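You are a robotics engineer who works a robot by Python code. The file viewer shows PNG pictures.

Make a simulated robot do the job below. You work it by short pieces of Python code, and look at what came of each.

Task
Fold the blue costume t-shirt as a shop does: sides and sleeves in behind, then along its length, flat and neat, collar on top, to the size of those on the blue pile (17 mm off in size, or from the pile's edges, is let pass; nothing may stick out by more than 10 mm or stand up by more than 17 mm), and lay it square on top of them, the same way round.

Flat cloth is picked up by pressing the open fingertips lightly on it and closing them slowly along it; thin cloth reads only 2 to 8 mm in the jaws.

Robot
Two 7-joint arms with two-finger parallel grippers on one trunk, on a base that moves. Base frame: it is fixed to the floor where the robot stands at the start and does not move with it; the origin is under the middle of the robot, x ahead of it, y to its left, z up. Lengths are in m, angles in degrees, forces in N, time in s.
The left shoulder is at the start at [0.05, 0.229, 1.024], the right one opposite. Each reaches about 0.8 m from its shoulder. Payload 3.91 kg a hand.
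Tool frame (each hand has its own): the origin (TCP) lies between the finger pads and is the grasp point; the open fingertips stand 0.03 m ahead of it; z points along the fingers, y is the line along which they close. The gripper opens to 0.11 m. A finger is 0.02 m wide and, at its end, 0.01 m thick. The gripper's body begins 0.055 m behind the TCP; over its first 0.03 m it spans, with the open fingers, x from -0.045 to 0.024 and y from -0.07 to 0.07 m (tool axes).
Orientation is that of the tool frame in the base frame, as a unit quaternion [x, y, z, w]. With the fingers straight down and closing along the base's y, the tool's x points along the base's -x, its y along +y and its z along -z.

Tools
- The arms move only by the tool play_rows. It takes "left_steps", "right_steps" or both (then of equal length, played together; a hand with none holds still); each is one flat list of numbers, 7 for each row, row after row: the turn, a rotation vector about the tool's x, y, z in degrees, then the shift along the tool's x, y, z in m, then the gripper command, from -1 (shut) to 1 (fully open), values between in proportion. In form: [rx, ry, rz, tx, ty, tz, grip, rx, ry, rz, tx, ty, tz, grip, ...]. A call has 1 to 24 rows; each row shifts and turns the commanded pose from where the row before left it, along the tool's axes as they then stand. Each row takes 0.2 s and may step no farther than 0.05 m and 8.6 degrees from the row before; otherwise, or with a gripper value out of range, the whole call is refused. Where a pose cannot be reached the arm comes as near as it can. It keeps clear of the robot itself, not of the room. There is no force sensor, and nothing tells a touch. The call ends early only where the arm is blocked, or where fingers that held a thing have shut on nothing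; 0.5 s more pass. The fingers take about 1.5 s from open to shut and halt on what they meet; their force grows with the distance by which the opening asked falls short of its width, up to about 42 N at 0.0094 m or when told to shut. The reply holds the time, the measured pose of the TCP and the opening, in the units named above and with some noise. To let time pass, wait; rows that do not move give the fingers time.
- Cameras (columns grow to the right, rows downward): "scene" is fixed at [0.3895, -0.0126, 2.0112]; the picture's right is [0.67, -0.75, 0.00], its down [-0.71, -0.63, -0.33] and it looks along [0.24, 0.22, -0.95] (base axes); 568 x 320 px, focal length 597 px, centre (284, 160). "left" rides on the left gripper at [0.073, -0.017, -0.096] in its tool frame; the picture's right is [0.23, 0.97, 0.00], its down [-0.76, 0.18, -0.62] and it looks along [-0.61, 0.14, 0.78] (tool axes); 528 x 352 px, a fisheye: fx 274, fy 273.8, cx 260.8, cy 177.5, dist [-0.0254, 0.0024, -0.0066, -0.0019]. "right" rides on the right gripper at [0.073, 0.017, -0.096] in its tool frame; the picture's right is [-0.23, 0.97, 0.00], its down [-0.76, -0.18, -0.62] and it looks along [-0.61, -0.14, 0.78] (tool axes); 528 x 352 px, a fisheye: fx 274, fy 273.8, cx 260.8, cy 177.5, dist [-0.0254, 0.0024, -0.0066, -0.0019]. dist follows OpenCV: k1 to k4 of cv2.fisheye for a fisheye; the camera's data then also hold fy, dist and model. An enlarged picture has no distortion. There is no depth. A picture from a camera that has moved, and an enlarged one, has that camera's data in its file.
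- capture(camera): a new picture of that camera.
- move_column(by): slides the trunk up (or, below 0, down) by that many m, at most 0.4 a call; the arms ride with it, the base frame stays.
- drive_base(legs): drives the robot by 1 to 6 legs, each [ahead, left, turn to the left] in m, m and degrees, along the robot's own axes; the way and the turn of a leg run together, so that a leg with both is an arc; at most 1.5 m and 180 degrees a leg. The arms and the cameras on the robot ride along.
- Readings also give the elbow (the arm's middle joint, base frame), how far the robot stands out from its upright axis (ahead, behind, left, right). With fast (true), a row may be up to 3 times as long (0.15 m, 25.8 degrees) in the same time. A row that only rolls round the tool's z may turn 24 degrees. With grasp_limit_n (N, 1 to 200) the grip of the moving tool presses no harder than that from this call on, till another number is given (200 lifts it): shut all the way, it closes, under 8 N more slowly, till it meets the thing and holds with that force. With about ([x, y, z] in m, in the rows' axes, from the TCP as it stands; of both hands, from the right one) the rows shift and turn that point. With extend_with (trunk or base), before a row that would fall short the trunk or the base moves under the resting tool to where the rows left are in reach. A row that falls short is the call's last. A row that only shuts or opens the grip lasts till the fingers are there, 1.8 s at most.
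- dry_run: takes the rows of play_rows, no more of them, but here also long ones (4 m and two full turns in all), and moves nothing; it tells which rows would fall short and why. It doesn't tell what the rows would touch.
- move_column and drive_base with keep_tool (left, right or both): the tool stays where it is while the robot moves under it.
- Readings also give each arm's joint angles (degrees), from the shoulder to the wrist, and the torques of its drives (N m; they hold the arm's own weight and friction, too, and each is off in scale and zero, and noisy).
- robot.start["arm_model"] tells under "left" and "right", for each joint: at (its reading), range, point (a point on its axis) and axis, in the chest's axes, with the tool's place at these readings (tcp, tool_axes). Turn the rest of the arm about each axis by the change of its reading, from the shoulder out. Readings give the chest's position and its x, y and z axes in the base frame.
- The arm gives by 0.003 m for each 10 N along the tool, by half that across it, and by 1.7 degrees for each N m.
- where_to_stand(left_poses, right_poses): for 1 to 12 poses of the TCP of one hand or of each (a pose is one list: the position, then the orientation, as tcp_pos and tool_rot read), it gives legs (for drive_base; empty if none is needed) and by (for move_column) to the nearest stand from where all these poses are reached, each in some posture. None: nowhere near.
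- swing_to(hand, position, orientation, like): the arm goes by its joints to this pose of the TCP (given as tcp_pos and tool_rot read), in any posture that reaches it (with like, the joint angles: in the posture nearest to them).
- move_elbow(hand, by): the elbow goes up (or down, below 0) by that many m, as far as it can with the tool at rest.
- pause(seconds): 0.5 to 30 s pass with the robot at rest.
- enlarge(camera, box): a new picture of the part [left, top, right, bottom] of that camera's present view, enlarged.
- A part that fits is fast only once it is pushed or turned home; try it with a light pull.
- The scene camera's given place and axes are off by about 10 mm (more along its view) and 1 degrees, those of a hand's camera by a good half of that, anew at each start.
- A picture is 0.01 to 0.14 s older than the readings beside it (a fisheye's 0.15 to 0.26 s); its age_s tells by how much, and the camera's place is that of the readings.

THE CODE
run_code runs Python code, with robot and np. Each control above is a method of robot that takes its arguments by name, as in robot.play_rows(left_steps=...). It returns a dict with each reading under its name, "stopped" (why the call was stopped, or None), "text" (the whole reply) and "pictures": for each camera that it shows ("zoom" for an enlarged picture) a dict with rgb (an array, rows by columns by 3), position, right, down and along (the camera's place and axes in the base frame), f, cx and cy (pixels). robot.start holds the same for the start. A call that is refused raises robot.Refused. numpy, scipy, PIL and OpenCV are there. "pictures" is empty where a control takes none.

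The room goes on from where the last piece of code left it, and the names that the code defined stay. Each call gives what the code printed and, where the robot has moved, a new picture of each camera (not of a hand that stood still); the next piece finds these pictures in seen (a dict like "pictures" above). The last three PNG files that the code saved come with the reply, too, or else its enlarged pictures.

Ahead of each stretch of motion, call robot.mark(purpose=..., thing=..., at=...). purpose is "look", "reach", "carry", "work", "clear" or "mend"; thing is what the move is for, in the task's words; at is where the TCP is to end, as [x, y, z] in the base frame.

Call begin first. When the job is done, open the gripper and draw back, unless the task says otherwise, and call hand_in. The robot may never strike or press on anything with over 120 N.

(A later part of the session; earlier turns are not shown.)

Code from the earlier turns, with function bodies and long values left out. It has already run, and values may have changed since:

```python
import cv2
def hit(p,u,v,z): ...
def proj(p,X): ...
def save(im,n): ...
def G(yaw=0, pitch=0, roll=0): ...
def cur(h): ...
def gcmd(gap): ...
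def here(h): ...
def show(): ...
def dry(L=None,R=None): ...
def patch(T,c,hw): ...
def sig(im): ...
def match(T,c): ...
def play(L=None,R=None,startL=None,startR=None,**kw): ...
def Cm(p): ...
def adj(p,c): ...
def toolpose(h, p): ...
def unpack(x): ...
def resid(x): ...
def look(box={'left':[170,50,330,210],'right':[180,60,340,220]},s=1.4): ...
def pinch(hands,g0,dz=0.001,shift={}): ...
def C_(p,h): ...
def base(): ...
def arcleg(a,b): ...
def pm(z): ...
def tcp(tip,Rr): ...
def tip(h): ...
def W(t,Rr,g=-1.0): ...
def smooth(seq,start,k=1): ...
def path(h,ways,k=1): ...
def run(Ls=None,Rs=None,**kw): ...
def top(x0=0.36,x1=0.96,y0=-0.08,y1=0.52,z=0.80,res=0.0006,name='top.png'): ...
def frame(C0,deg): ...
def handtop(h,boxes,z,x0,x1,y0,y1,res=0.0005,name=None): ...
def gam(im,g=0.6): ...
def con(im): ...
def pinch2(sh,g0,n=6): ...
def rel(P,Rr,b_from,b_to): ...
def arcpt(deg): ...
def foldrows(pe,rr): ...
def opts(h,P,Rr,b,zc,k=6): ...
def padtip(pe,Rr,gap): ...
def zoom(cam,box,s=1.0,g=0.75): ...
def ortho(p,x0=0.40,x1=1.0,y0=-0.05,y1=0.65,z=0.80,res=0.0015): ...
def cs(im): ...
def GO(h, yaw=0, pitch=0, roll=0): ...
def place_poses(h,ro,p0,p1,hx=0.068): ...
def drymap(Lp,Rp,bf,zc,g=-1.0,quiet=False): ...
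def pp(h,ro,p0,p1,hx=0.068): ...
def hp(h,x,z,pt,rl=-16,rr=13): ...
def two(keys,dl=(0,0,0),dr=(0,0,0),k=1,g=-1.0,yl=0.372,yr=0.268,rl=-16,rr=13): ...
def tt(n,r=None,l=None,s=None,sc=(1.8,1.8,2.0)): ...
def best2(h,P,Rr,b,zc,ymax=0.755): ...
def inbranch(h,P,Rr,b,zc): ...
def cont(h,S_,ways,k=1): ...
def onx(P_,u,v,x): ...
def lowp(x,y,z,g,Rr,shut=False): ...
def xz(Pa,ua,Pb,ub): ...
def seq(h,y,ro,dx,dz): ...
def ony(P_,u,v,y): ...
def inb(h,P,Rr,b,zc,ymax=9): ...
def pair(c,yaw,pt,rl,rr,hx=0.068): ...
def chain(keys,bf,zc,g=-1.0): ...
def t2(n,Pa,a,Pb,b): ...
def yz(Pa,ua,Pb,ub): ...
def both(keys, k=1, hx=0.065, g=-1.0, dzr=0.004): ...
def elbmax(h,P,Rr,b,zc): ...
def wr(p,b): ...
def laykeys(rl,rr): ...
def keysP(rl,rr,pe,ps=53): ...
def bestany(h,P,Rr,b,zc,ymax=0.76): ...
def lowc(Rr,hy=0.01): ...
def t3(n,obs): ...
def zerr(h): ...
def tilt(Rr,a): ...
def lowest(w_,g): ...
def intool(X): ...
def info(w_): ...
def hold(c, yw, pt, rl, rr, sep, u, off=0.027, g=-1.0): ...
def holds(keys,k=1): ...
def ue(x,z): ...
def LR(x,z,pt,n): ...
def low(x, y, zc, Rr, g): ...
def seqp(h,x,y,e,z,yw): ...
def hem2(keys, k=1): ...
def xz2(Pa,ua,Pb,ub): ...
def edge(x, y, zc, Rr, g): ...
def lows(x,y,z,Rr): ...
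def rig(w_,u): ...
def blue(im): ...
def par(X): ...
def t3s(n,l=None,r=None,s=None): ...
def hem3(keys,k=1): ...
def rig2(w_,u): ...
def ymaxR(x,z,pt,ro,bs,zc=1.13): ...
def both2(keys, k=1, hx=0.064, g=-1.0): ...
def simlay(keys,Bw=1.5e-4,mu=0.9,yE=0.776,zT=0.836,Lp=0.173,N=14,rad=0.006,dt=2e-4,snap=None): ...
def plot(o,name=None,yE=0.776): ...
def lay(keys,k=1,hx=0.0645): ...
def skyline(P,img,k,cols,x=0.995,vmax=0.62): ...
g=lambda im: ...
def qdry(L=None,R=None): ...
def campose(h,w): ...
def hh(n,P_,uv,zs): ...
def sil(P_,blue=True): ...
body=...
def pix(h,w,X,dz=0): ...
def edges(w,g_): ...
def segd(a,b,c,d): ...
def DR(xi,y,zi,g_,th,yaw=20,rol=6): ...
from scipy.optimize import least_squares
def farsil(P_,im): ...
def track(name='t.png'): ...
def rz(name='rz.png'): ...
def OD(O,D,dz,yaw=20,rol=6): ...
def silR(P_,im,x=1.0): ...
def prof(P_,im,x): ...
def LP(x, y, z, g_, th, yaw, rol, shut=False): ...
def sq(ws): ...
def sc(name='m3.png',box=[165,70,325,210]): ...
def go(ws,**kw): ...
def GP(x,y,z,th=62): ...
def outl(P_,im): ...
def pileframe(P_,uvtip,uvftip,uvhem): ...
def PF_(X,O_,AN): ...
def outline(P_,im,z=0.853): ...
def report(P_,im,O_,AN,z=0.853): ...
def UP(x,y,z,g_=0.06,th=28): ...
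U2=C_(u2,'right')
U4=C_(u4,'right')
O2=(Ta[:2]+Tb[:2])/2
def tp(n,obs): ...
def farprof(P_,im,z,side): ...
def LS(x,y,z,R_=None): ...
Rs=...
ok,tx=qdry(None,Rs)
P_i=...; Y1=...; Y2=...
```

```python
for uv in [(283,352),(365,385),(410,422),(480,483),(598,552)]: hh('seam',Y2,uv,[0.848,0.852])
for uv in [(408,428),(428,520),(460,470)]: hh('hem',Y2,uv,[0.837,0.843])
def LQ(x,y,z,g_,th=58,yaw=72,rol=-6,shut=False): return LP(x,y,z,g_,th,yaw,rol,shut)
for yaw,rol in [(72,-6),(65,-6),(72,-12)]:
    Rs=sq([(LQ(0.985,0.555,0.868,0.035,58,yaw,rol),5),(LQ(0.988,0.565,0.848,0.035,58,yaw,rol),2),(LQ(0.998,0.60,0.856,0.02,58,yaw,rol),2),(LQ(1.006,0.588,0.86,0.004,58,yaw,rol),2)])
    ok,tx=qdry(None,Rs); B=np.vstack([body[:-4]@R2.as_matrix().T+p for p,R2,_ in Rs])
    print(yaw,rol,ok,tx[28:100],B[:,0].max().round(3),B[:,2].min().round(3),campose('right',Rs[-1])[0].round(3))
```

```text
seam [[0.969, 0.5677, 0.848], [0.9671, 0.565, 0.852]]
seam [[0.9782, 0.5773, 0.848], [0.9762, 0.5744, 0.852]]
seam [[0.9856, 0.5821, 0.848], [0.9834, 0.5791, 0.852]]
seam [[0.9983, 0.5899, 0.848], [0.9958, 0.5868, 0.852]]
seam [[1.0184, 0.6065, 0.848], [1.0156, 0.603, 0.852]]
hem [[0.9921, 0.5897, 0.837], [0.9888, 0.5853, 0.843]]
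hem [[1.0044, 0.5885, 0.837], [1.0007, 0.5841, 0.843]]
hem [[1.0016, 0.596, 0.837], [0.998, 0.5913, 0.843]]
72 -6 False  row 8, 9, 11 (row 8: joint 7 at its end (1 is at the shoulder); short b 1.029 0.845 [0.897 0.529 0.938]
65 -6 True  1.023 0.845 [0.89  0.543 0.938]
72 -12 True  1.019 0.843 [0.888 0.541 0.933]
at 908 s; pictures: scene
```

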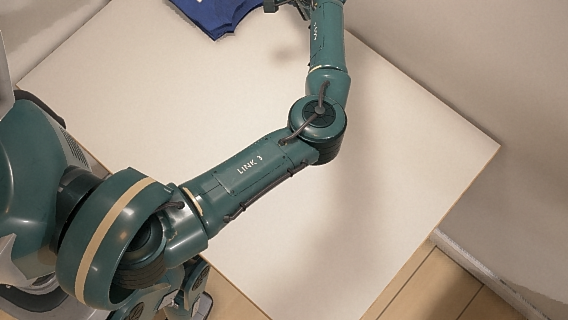

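```python
def LQ(x,y,z,g_,th=58,shut=False): return LP(x,y,z,g_,th,68,-8,shut)
r=go([(LQ(0.982,0.545,0.872,0.035),5),(LQ(0.986,0.564,0.852,0.035),2)])
P_j,im_j=track(); M4=sc(box=[150,50,330,210])
t3('far tip',[(P_j,(110,704),2),(Y2,(275,330),2)])
```

```text
right at [0.9763 0.551  0.8832] err mm [0.1 0.2 0.6] deg [-0.1  0.1 -0.1] gap 0.0338 tq [10.75, 0.4, 1.73, 1.93, 0.35, -0.38, -0.17]
None (array([0.993 , 0.5811, 0.8817]), array([0.9862, 0.5644, 0.8531]))
Phem(6.3,1.3) Ptip(6.1,0.8) Pftip(6.3,-0.5) Pfold(5.8,-9.2) shoulder(-1.5,-3.5)? tip(12.3,3.3) ftip(-15.3,-4.2)? fhem(6.6,4.8) foldN(-1.2,-5.0) shN(-8.6,0.9) shF(-10.8,-0.9) chev(-7.9,0.6) shTip(-5.6,-2.3) farfold(0.6,8.8) tbl(-0.6,0.1) 
far sil dx [3.3 5.1 2.6 1.8 4.  4.  1.8]
far tip [0.9674 0.5678 0.8481] [array([ 0.3, -1.7]), array([2.4, 4. ])]
at 909 s; pictures: scene, right, t.png, m3.png
```

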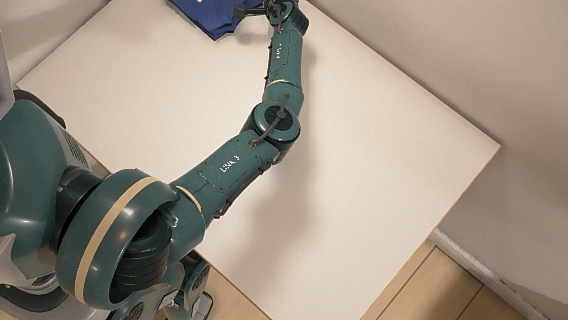

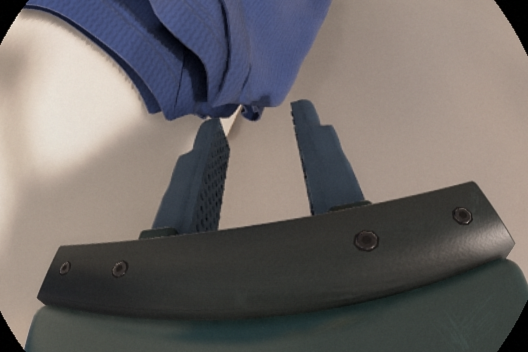

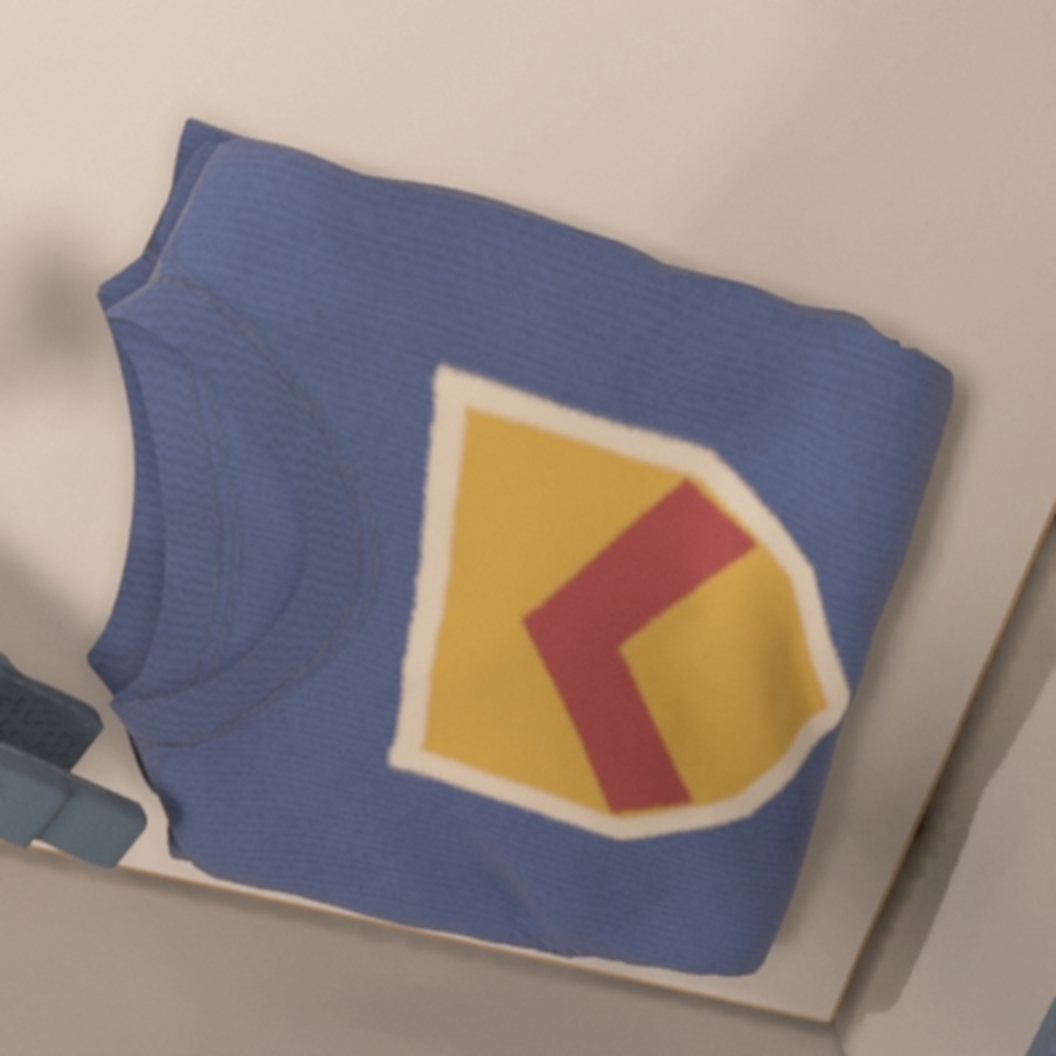

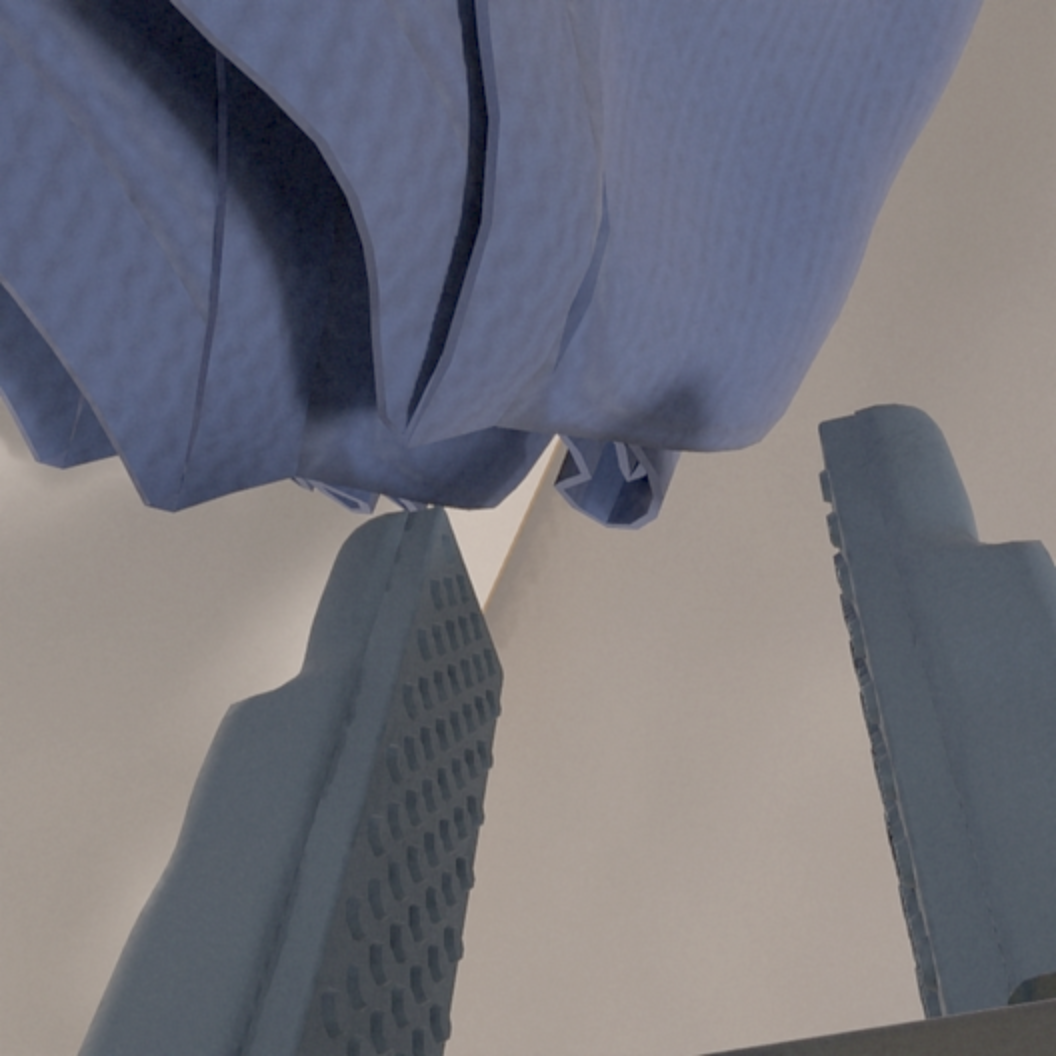

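```python
w_=cur('right'); n_=w_[1].apply([0,1,0]); n_=n_ if n_[2]>0 else -n_; xx=w_[1].apply([1,0,0]); zz=w_[1].apply([0,0,1]); t_=w_[0]+0.03*zz
c1=t_-n_*0.0169+0.0085*xx; c2=t_-n_*0.0169-0.0085*xx
print(c1.round(4),c2.round(4),(proj(M4,c1)*2).round(),(proj(M4,c2)*2).round(),(proj(P_j,c1)*2).round(),(proj(P_j,c2)*2).round())
K=[(np.array([0.9674,0.5678,0.849]),(398,443)),(np.array([0.9652,0.5559,0.8268]),(150,505)),(np.array([1.0188,0.5883,0.8405]),(650,520))]
def res(d):
    r=[proj(P_j,c1+d)*2-np.array([104,718]),proj(P_j,c2+d)*2-np.array([70,772])]
    r=[a*0.27 for a in r]
    r+=[(proj(M4,X-d)*2-np.array(uv))*0.1 for X,uv in K]
    return np.concatenate(r)
s_=least_squares(res,np.zeros(3)); print('true-told',(s_.x*1000).round(1),s_.fun.round(1))
for uv in[(497,428),(556,430),(640,448),(740,450)]: print([ (hit(M4,uv[0]/2,uv[1]/2,z-s_.x[2])+s_.x).round(4).tolist() for z in(0.848,0.852,0.856)])
```

```text
[0.9788 0.5685 0.8525] [0.9936 0.5603 0.8537] [463. 514.] [515. 665.] [107. 742.] [ 76. 783.]
true-told [-3.3 -2.7 -0.9] [-1.2  2.9 -0.4 -0.6  0.6  0.   1.4  0.7 -0.9  1.5]
[[0.9785, 0.5771, 0.848], [0.9742, 0.5746, 0.852], [0.9699, 0.572, 0.856]]
[[0.9867, 0.5825, 0.848], [0.982, 0.5797, 0.852], [0.9773, 0.577, 0.856]]
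[[1.0012, 0.5902, 0.848], [0.9958, 0.5871, 0.852], [0.9905, 0.5839, 0.856]]
[[1.0206, 0.6032, 0.848], [1.0144, 0.5995, 0.852], [1.0083, 0.5958, 0.856]]
at 909 s; pictures: none, as the robot has not moved
```

```python
r=go([(LQ(0.988,0.567,0.846,0.035),2)])
e=zerr('right'); print(e)
zq=0.846 if e[2]<1.7 else 0.846+(e[2]-0.8)/1000
r=go([(LQ(0.988,0.568,zq+0.0003,0.035),1),(LQ(0.9915,0.585,zq+0.0005,0.035),3)])
P_j,im_j=track(); M4=sc(box=[150,50,330,210])
```

```text
right at [0.9785 0.5529 0.881 ] err mm [ 0.3 -0.9  4.4] deg [ 0.  -0.2 -0.3] gap 0.0334 tq [7.42, -1.31, 0.29, 1.53, 0.11, 0.08, -0.26]
None (array([0.9953, 0.5828, 0.8795]), array([0.9887, 0.5664, 0.8511]))
[ 0.3 -0.9  4.4]
right at [0.9812 0.5715 0.8819] err mm [-0.5 -0.3  1.2] deg [-0.1  0.  -0.2] gap 0.0338 tq [10.54, -1.98, 1.0, 1.94, 0.53, -0.19, -0.18]
None (array([0.998 , 0.6015, 0.8804]), array([0.9912, 0.5849, 0.8518]))
Phem(10.6,5.1) Ptip(11.0,9.1) Pftip(10.0,17.5) Pfold(-8.9,-2.9) shoulder(2.5,0.4)? tip(-1.0,4.4) ftip(-14.6,11.9) fhem(-13.5,16.5) foldN(-14.7,7.2)? shN(-12.6,10.5) shF(-14.4,14.6)? chev(-15.3,12.8)? shTip(-6.8,7.3) farfold(-4.6,-20.6)? tbl(-0.6,0.4) 
far sil dx [-19.    6.2  -1.7  -3.9  -4.   -4.4  -9.6]
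at 912 s; pictures: scene, right, t.png, m3.png
```

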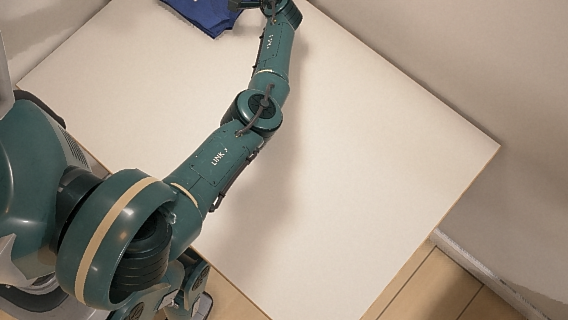

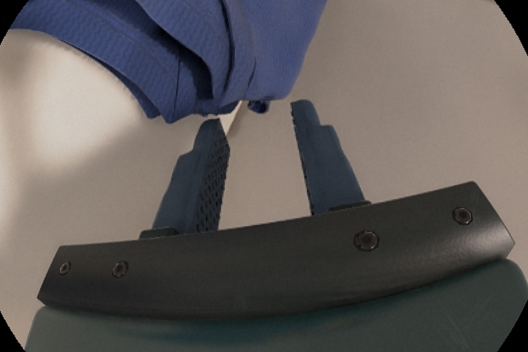

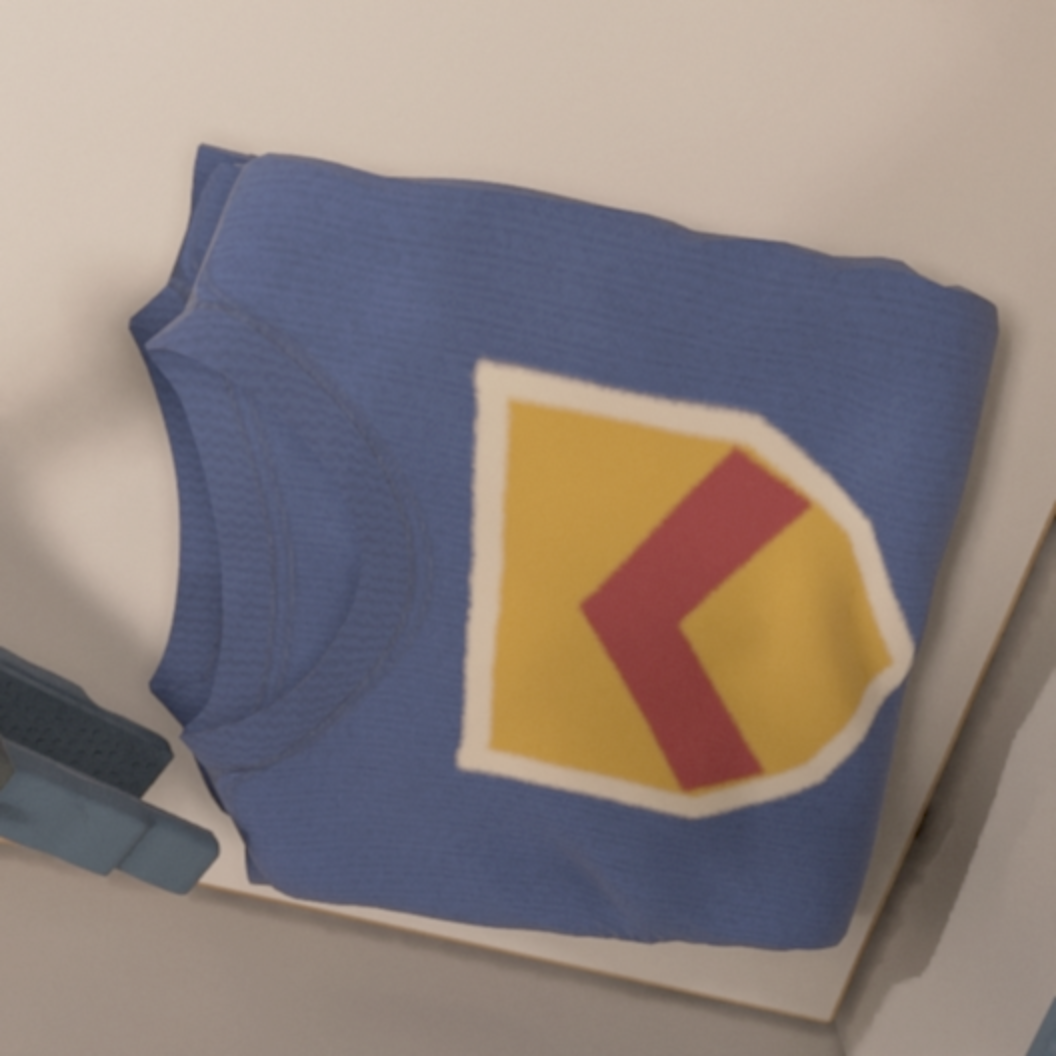

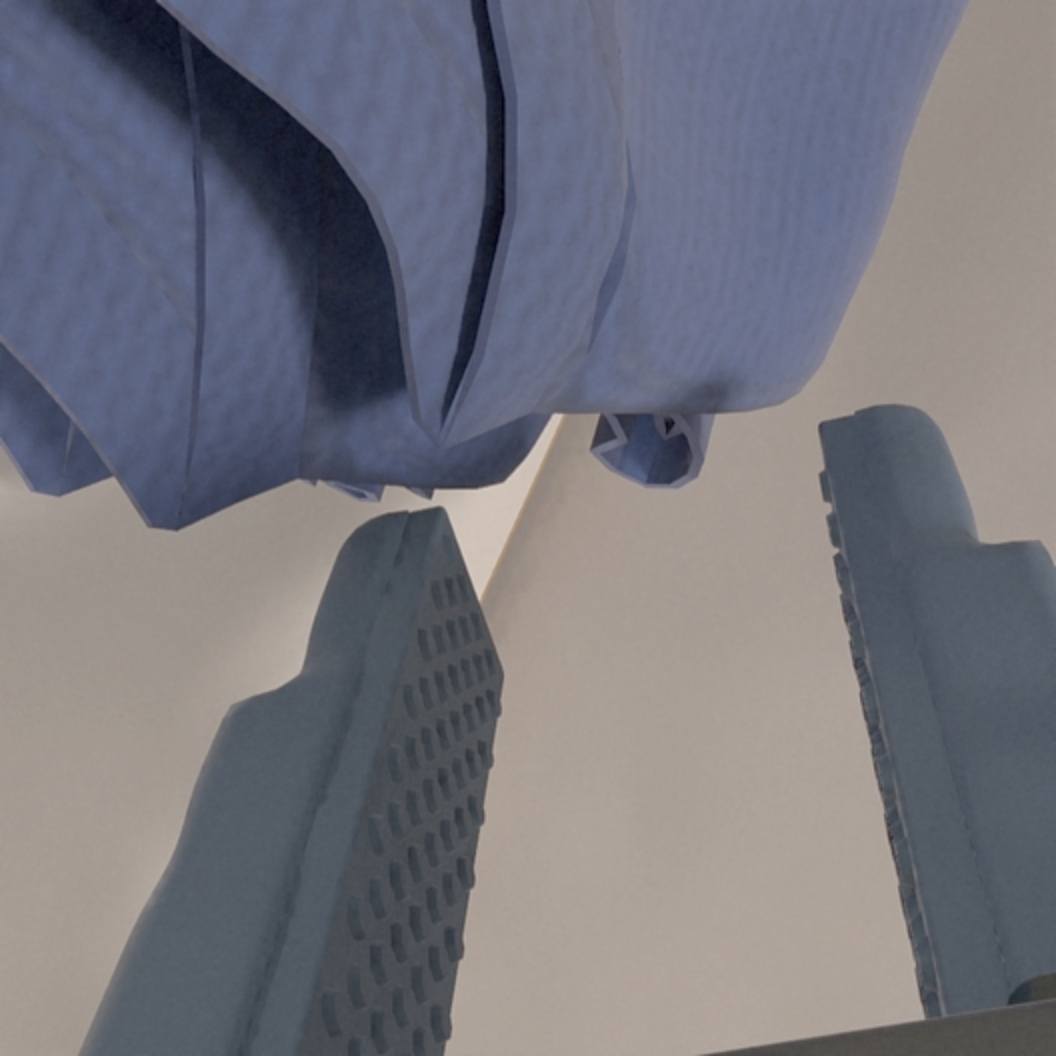

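```python
print(zq)
r=go([(LQ(0.9915,0.585,zq-0.0012,0.035),1),(LQ(0.9875,0.565,zq-0.0012,0.035),4)])
P_j,im_j=track()
```

```text
0.8496
right at [0.9771 0.5524 0.8792] err mm [-0.6  0.6  0.2] deg [-0.1  0.1 -0.3] gap 0.0342 tq [11.01, -0.19, 1.85, 1.68, 0.6, -0.32, -0.25]
None (array([0.994 , 0.5825, 0.8779]), array([0.987 , 0.5657, 0.8489]))
Phem(8.8,7.1) Ptip(10.2,10.6) Pftip(10.3,17.7) Pfold(-8.2,-2.8) shoulder(0.9,2.3)? tip(10.3,12.3) ftip(-14.6,12.3) fhem(-13.5,16.7) foldN(-15.1,8.6) shN(-12.4,10.9) shF(-14.4,14.8)? chev(-14.8,13.0)? shTip(-5.5,8.2) farfold(-4.0,-20.2)? tbl(-0.2,0.3) 
far sil dx [-18.7   5.1  -2.1  -4.   -3.7  -3.7  -8.9]
at 913 s; pictures: scene, right, t.png
```

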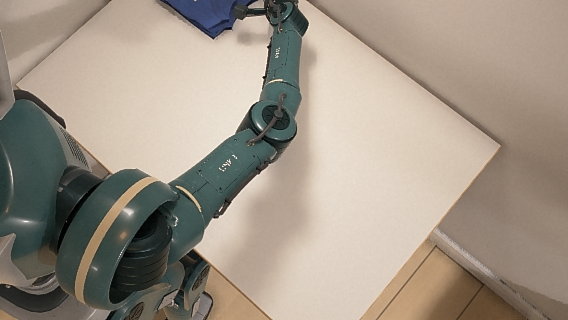

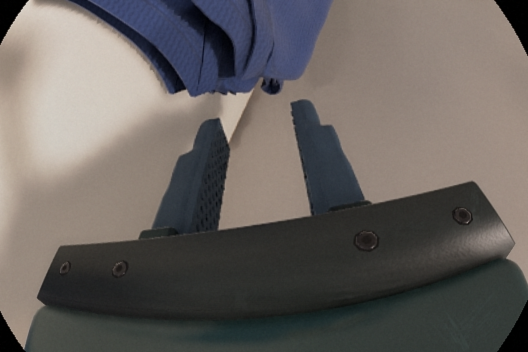

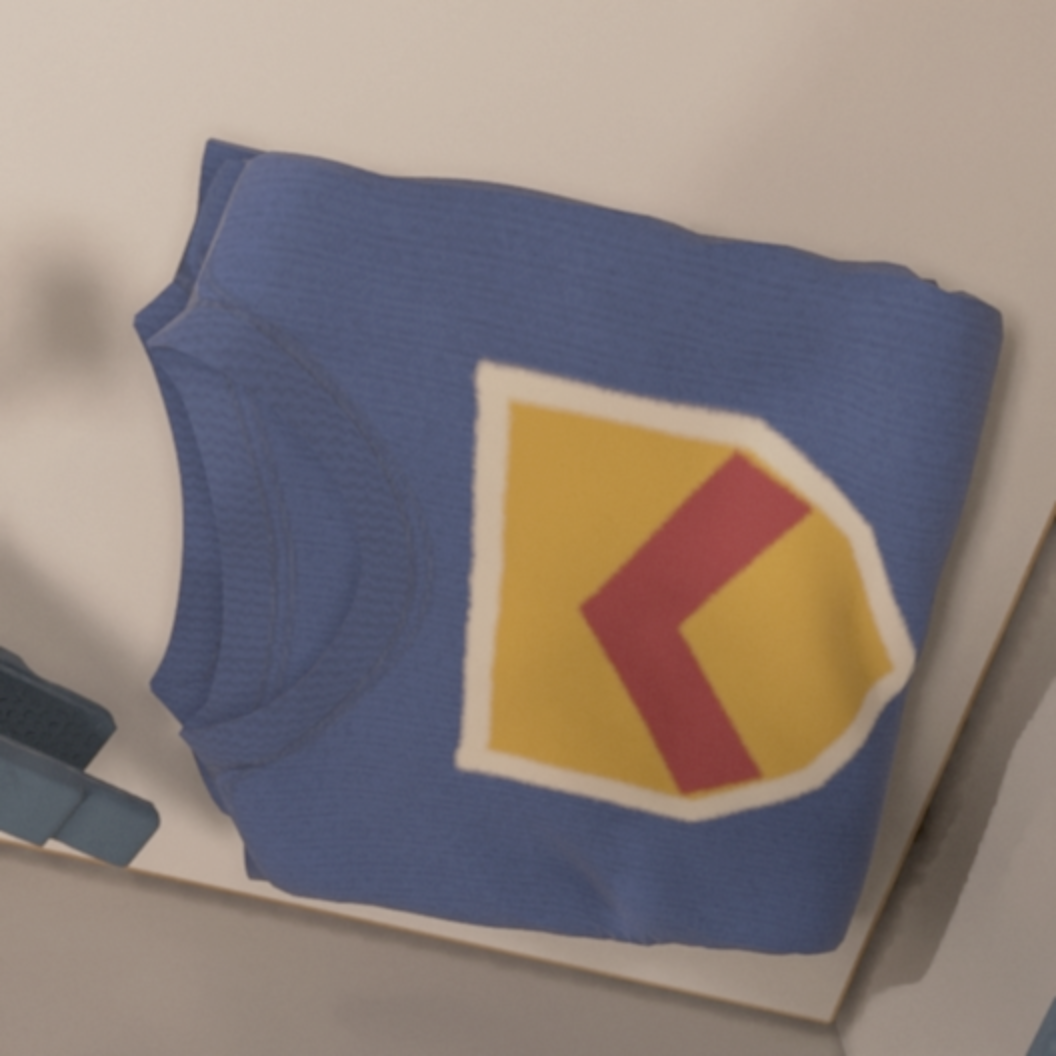

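```python
RS=G(68,52,-8)
r=go([(W([0.988,0.575,0.885],G(68,56,-8),gcmd(0.015)),1),(lows(1.0,0.62,0.88,RS),2),(lows(1.002,0.632,0.868,RS),1),(lows(1.002,0.632,0.856,RS),1),(lows(1.002,0.632,0.851,RS),1)])
zc=0.851
while r and zerr('right')[2]<1.9 and zc>0.843:
    zc-=0.002; r=go([(lows(1.002,0.632,zc,RS),1)])
print(zc,zerr('right'))
P_j,im_j=zoom('left',[170,0,335,145],2,0.65); P_j=C_(P_j,'left'); save(im_j,'t.png'); M4=sc(box=[120,30,380,250])
```

```text
DRY right hand would fall short: row 4, 5 (row 4: the arm is stretched; short by 0.013 m and 0.0 degrees; the last pose is in reach with the trunk moved by -0.05 m; with extend_with the robot looks for a 
0.851 [-0.6  0.6  0.2]
at 913 s; pictures: scene, t.png, m3.png
```

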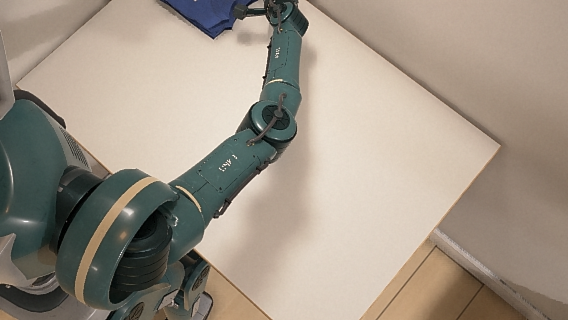

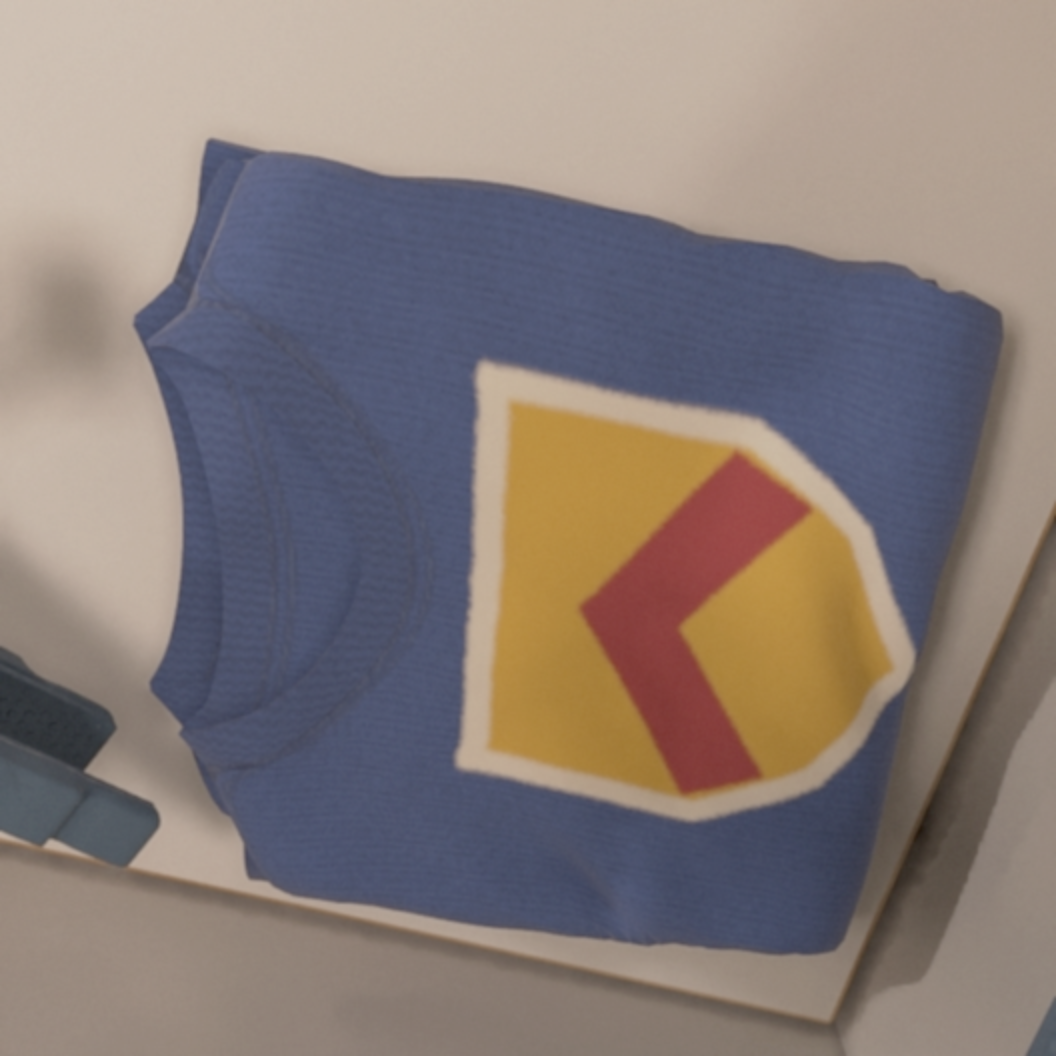

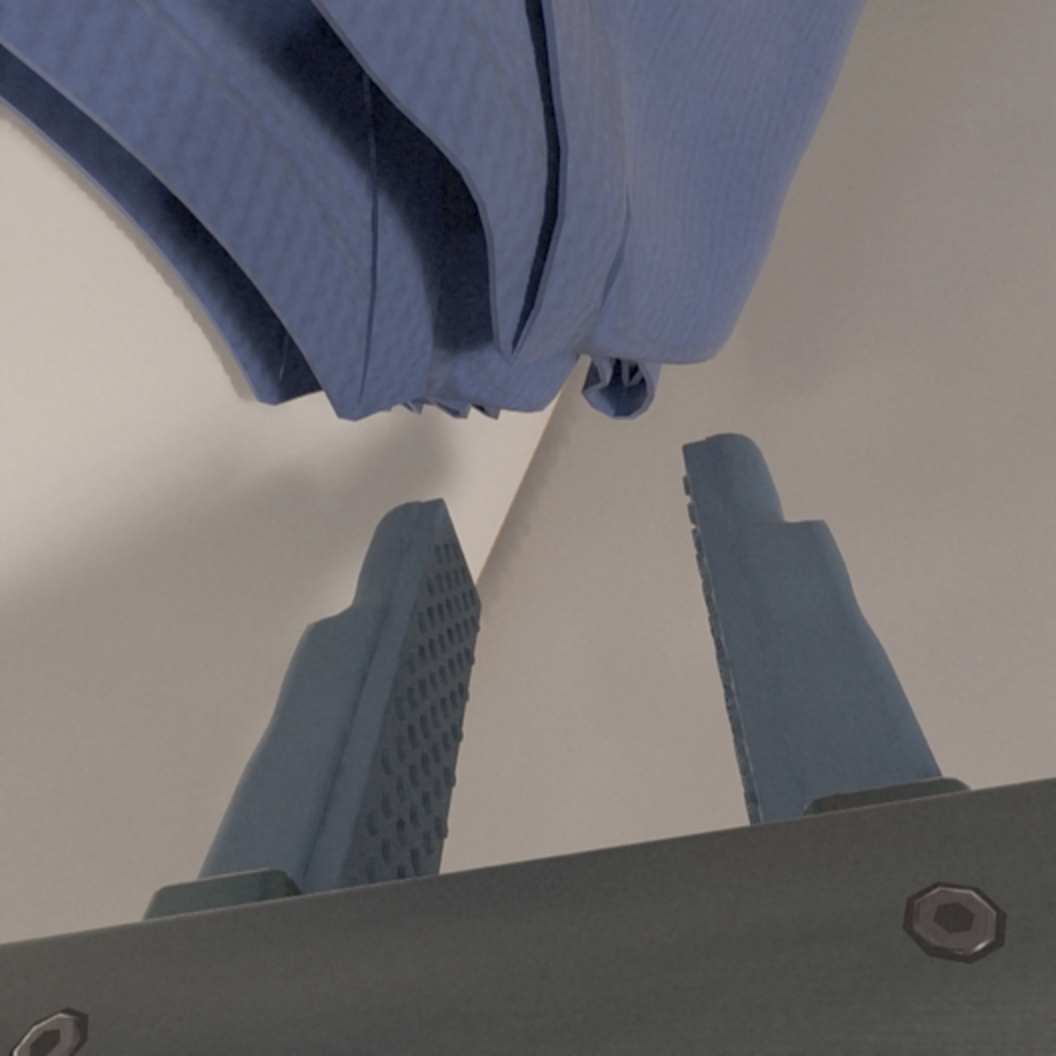

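```python
O3,A3=pileframe(P_j,(134,322),(150,686),(208,139)); A3=A3-np.radians(0.35)
report(P_j,im_j,O3,A3,0.854)
for n_,uv,z in[('near tip',(147,345),0.848),('far tip',(179,733),0.849),('hem',(247,878),0.84),('pile hem',(208,139),0.82)]: print(n_,PF_(hit(P_j,uv[0]/2,uv[1]/2,z),O3,A3).round(1))
print('centre',(O3+0.111*np.array([-np.sin(A3),np.cos(A3)])).round(4))
for R3 in[(68,58,-10),(68,56,-16),(62,56,-10),(60,52,-14),(66,62,-14)]:
    RS=G(*R3)
    Rs=sq([(W([0.988,0.575,0.885],G(68,58,-8),gcmd(0.015)),1),(lows(1.0,0.62,0.88,RS),2),(lows(1.002,0.632,0.868,RS),1),(lows(1.002,0.632,0.845,RS),2),(lows(1.005,0.62,0.845,RS),1)])
    ok,tx=qdry(None,Rs); B=np.vstack([body[:-4]@R2.as_matrix().T+p for p,R2,_ in Rs]); print(R3,ok,tx[28:100],B[:,0].max().round(3),B[:,2].min().round(3),campose('right',Rs[-1])[0].round(3), Rs[-1][1].apply([1,0,0]).round(2))
```

```text
pile tips [0.8701 0.5636] [0.9686 0.5752] hem [0.8254 0.5776] heading 6.72
y    [ 35  50  65  80  95 110 125 140 155 170 185 200 215]
near [-94 -95 -94 -95 -96 -96 -95 -94 -94 -94 -93 -94 -91]
far  [ 96 101 101 101 103 104 103 103 103 103 101 101 100]
fold [226 228 229 228  96 229 231 232 232]
near tip [-48.2   7.4]
far tip [54.5 13.3]
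hem [104.9  32.5]
pile hem [-92.5  18.6]
centre [0.907  0.6797]
(68, 58, -10) False  row 4, 5, 6 (row 4: joint 7 at its end (1 is at the shoulder); short by 1.017 0.837 [0.886 0.576 0.928] [-0.86  0.51 -0.09]
(68, 56, -16) False  row 6 (row 6: the arm is stretched; short by 0.004 m and 0.0 degrees; a 1.009 0.838 [0.88  0.59  0.925] [-0.81  0.57 -0.15]
(62, 56, -10) False  row 6 (row 6: the arm is stretched; short by 0.008 m and 0.0 degrees; t 1.014 0.84 [0.883 0.591 0.931] [-0.8   0.59 -0.1 ]
(60, 52, -14) True  1.01 0.846 [0.881 0.608 0.932] [-0.74  0.65 -0.15]
(66, 62, -14) False  row 6 (row 6: joint 7 at its end (1 is at the shoulder); short by 0.009 1.006 0.828 [0.878 0.584 0.919] [-0.8   0.59 -0.11]
at 913 s; pictures: scene
```

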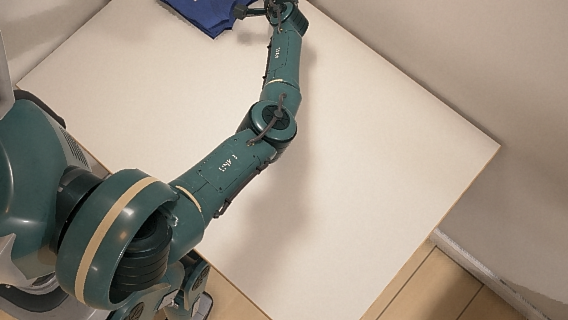

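```python
import types
cands=[]
for k_,v_ in list(globals().items()):
    vs=v_ if isinstance(v_,(list,tuple)) and len(v_)<12 else [v_]
    for i_,q_ in enumerate(vs):
        if isinstance(q_,dict) and 'rgb' in q_ and 'position' in q_:
            try:
                uv=proj(q_,np.array([[0.81,0.56,0.83],[1.0,0.56,0.83],[0.81,0.76,0.83],[1.0,0.76,0.83]]))
                h_,w2_=q_['rgb'].shape[:2]
                n_in=int(((uv[:,0]>0)&(uv[:,0]<w2_)&(uv[:,1]>0)&(uv[:,1]<h_)).sum())
                if n_in>=2: cands.append((k_,i_,n_in,np.round(q_['position'],3).tolist(),round(q_['f'])))
            except Exception as e: pass
for c in cands: print(c)
```

```text
('P0', 0, 2, [0.918, 0.651, 0.983], 254)
('R', 0, 3, [0.342, -0.006, 1.211], 274)
('L', 0, 4, [0.359, 0.322, 1.174], 274)
('TR0', 3, 3, [0.342, -0.006, 1.211], 605)
('P1', 0, 2, [0.881, 0.489, 0.935], 346)
('zp_r', 0, 4, [0.442, 0.135, 1.211], 763)
('zp_l', 0, 4, [0.458, 0.463, 1.174], 1008)
('P2', 0, 4, [0.709, 0.502, 0.896], 380)
('pL', 0, 2, [0.869, 0.69, 0.947], 222)
('pl', 0, 4, [0.788, 0.646, 1.09], 274)
('pr', 0, 2, [0.85, 0.608, 0.964], 274)
('p2', 0, 4, [0.711, 0.501, 0.888], 380)
('PR', 0, 2, [0.862, 0.606, 0.964], 274)
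('TR', 0, 4, [0.787, 0.568, 1.174], 544)
('PLo', 0, 3, [0.716, 0.563, 0.987], 351)
('pl2', 0, 2, [0.713, 0.524, 0.902], 631)
('pr2', 0, 3, [0.748, 0.45, 0.927], 426)
('PLa', 0, 4, [0.71, 0.528, 0.908], 291)
('PL_a', 0, 4, [0.725, 0.649, 0.996], 186)
('PR_a', 0, 3, [0.76, 0.452, 0.924], 426)
('PR0', 0, 2, [0.841, 0.503, 0.963], 442)
('PRw', 0, 4, [0.849, 0.545, 0.957], 123)
('_', 0, 4, [0.788, 0.654, 1.275], 706)
('PR_', 0, 2, [0.878, 0.409, 1.056], 437)
('PL_', 0, 2, [0.866, 0.697, 0.949], 222)
('pA', 0, 4, [0.535, 0.594, 1.114], 434)
('pC', 0, 3, [0.763, 0.533, 1.104], 357)
('P2o', 0, 3, [0.718, 0.569, 0.94], 340)
('pl0', 0, 2, [0.866, 0.697, 0.949], 274)
('q1', 0, 2, [0.894, 0.421, 1.083], 462)
('q4', 0, 4, [0.788, 0.646, 1.27], 706)
('Q1', 0, 2, [0.906, 0.422, 1.077], 462)
('Q4', 0, 4, [0.788, 0.653, 1.274], 706)
('refL', 0, 4, [0.788, 0.646, 1.27], 706)
('h2', 0, 4, [0.788, 0.646, 1.27], 706)
('H2', 0, 4, [0.787, 0.653, 1.274], 706)
('h6', 0, 4, [0.788, 0.646, 1.27], 706)
('H6', 0, 4, [0.787, 0.653, 1.274], 706)
('REF', 0, 4, [0.787, 0.653, 1.274], 706)
('P_a', 0, 4, [0.787, 0.653, 1.274], 706)
('P_b', 0, 4, [0.788, 0.653, 1.275], 706)
('P_c', 0, 4, [0.788, 0.654, 1.275], 706)
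('P_d', 0, 4, [0.788, 0.654, 1.275], 706)
('P_e', 0, 4, [0.788, 0.654, 1.274], 706)
('P_f', 0, 4, [0.787, 0.654, 1.275], 706)
('P_g', 0, 4, [0.788, 0.653, 1.274], 706)
('u1', 0, 2, [0.874, 0.447, 1.085], 351)
('U1', 0, 2, [0.885, 0.448, 1.079], 351)
('P_h', 0, 4, [0.787, 0.654, 1.275], 706)
('P_i', 0, 4, [0.788, 0.654, 1.275], 706)
('y1', 0, 2, [0.87, 0.44, 1.041], 426)
('Y1', 0, 2, [0.882, 0.44, 1.037], 426)
('P_j', 0, 4, [0.788, 0.654, 1.275], 706)
at 913 s; pictures: none, as the robot has not moved
```

```python
def rect(P_,z,x0=0.77,x1=1.05,y0=0.51,y1=0.82,res=0.0006):
    xs=np.arange(x0,x1,res); ys_=np.arange(y0,y1,res); X,Y=np.meshgrid(xs,ys_[::-1])
    uv=proj(P_,np.stack([X,Y,np.full_like(X,z)],-1)).astype(np.float32)
    im=cv2.remap(P_['rgb'],uv[...,0],uv[...,1],cv2.INTER_LINEAR); im=(255*(im/255.)**0.6).astype(np.uint8)
    for x in np.arange(0.8,1.05,0.05): cv2.line(im,(int((x-x0)/res),0),(int((x-x0)/res),im.shape[0]),(255,255,0),1)
    for y in np.arange(0.55,0.82,0.05): cv2.line(im,(0,int((y1-y)/res)),(im.shape[1],int((y1-y)/res)),(255,255,0),1)
    return im
ims=[]
for n_ in ['zp_l','zp_r','TR','pA','pC','PL_a']:
    q_=globals()[n_]; q_=q_[0] if isinstance(q_,(list,tuple)) else q_
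    im=rect(q_,0.83); cv2.putText(im,n_,(5,20),0,0.7,(255,0,0),2); ims.append(im)
save(np.vstack([np.hstack(ims[:3]),np.hstack(ims[3:])]),'old.png')
```

```text
at 913 s; pictures: old.png
```

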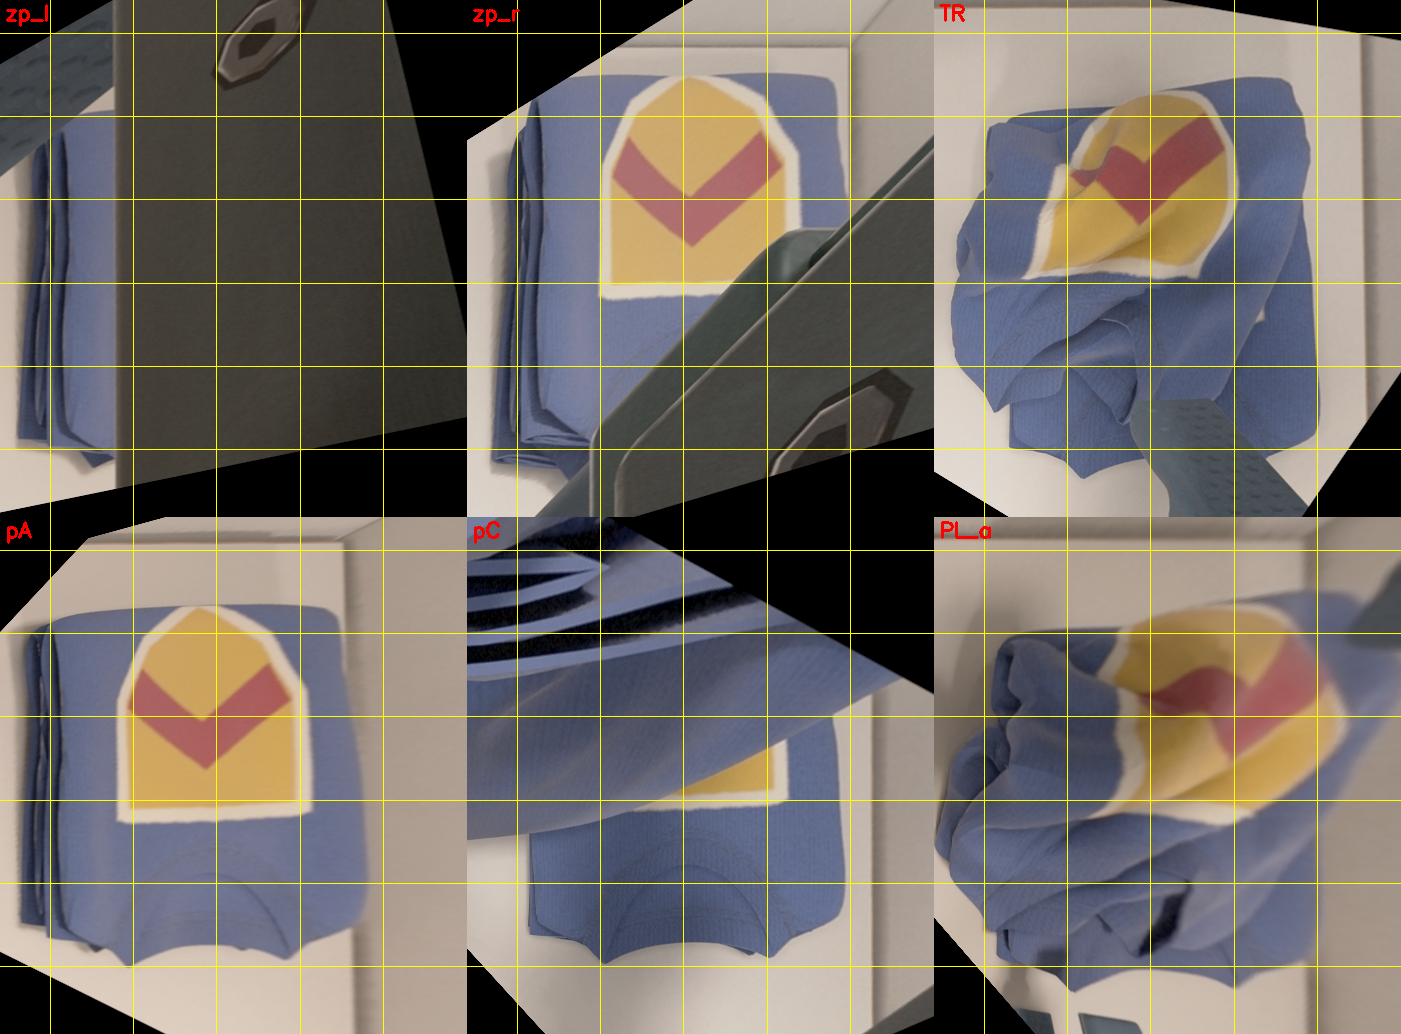

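```python
RS=G(60,52,-15)
r=go([(W([0.988,0.575,0.885],G(66,56,-10),gcmd(0.015)),1),(lows(1.0,0.62,0.88,RS),2),(lows(1.004,0.63,0.868,RS),1),(lows(1.004,0.63,0.856,RS),1),(lows(1.004,0.63,0.85,RS),1)])
zc=0.85
while r and zerr('right')[2]<1.9 and zc>0.843:
    zc-=0.002; r=go([(lows(1.004,0.63,zc,RS),1)])
print(zc,zerr('right'))
P_k,im_k=zoom('left',[170,0,335,145],2,0.65); P_k=C_(P_k,'left'); save(im_k,'t.png'); M4=sc(box=[120,30,380,250])
```

```text
right at [0.9856 0.6144 0.8777] err mm [-0.3  0.3  0.4] deg [-0.1  0.  -0. ] gap 0.0 tq [10.16, -2.05, 0.39, -0.54, 0.12, -0.57, -0.2]
None (array([1.0037, 0.6303, 0.8598]), array([1.0037, 0.6303, 0.8598]))
right at [0.9858 0.6144 0.877 ] err mm [-0.1  0.3  1.7] deg [-0.  -0.2  0.1] gap 0.0 tq [9.66, -1.98, 0.69, -0.85, 0.27, -0.26, -0.22]
None (array([1.004 , 0.6303, 0.8592]), array([1.004 , 0.6303, 0.8592]))
right at [0.9856 0.6138 0.876 ] err mm [-0.3 -0.3  2.7] deg [ 0.2 -0.4  0.1] gap 0.0 tq [8.2, -1.1, 0.26, -0.52, 0.13, 0.11, -0.24]
None (array([1.0038, 0.6298, 0.8583]), array([1.0038, 0.6298, 0.8583]))
0.846 [-0.3 -0.3  2.7]
at 916 s; pictures: scene, right, t.png, m3.png
```

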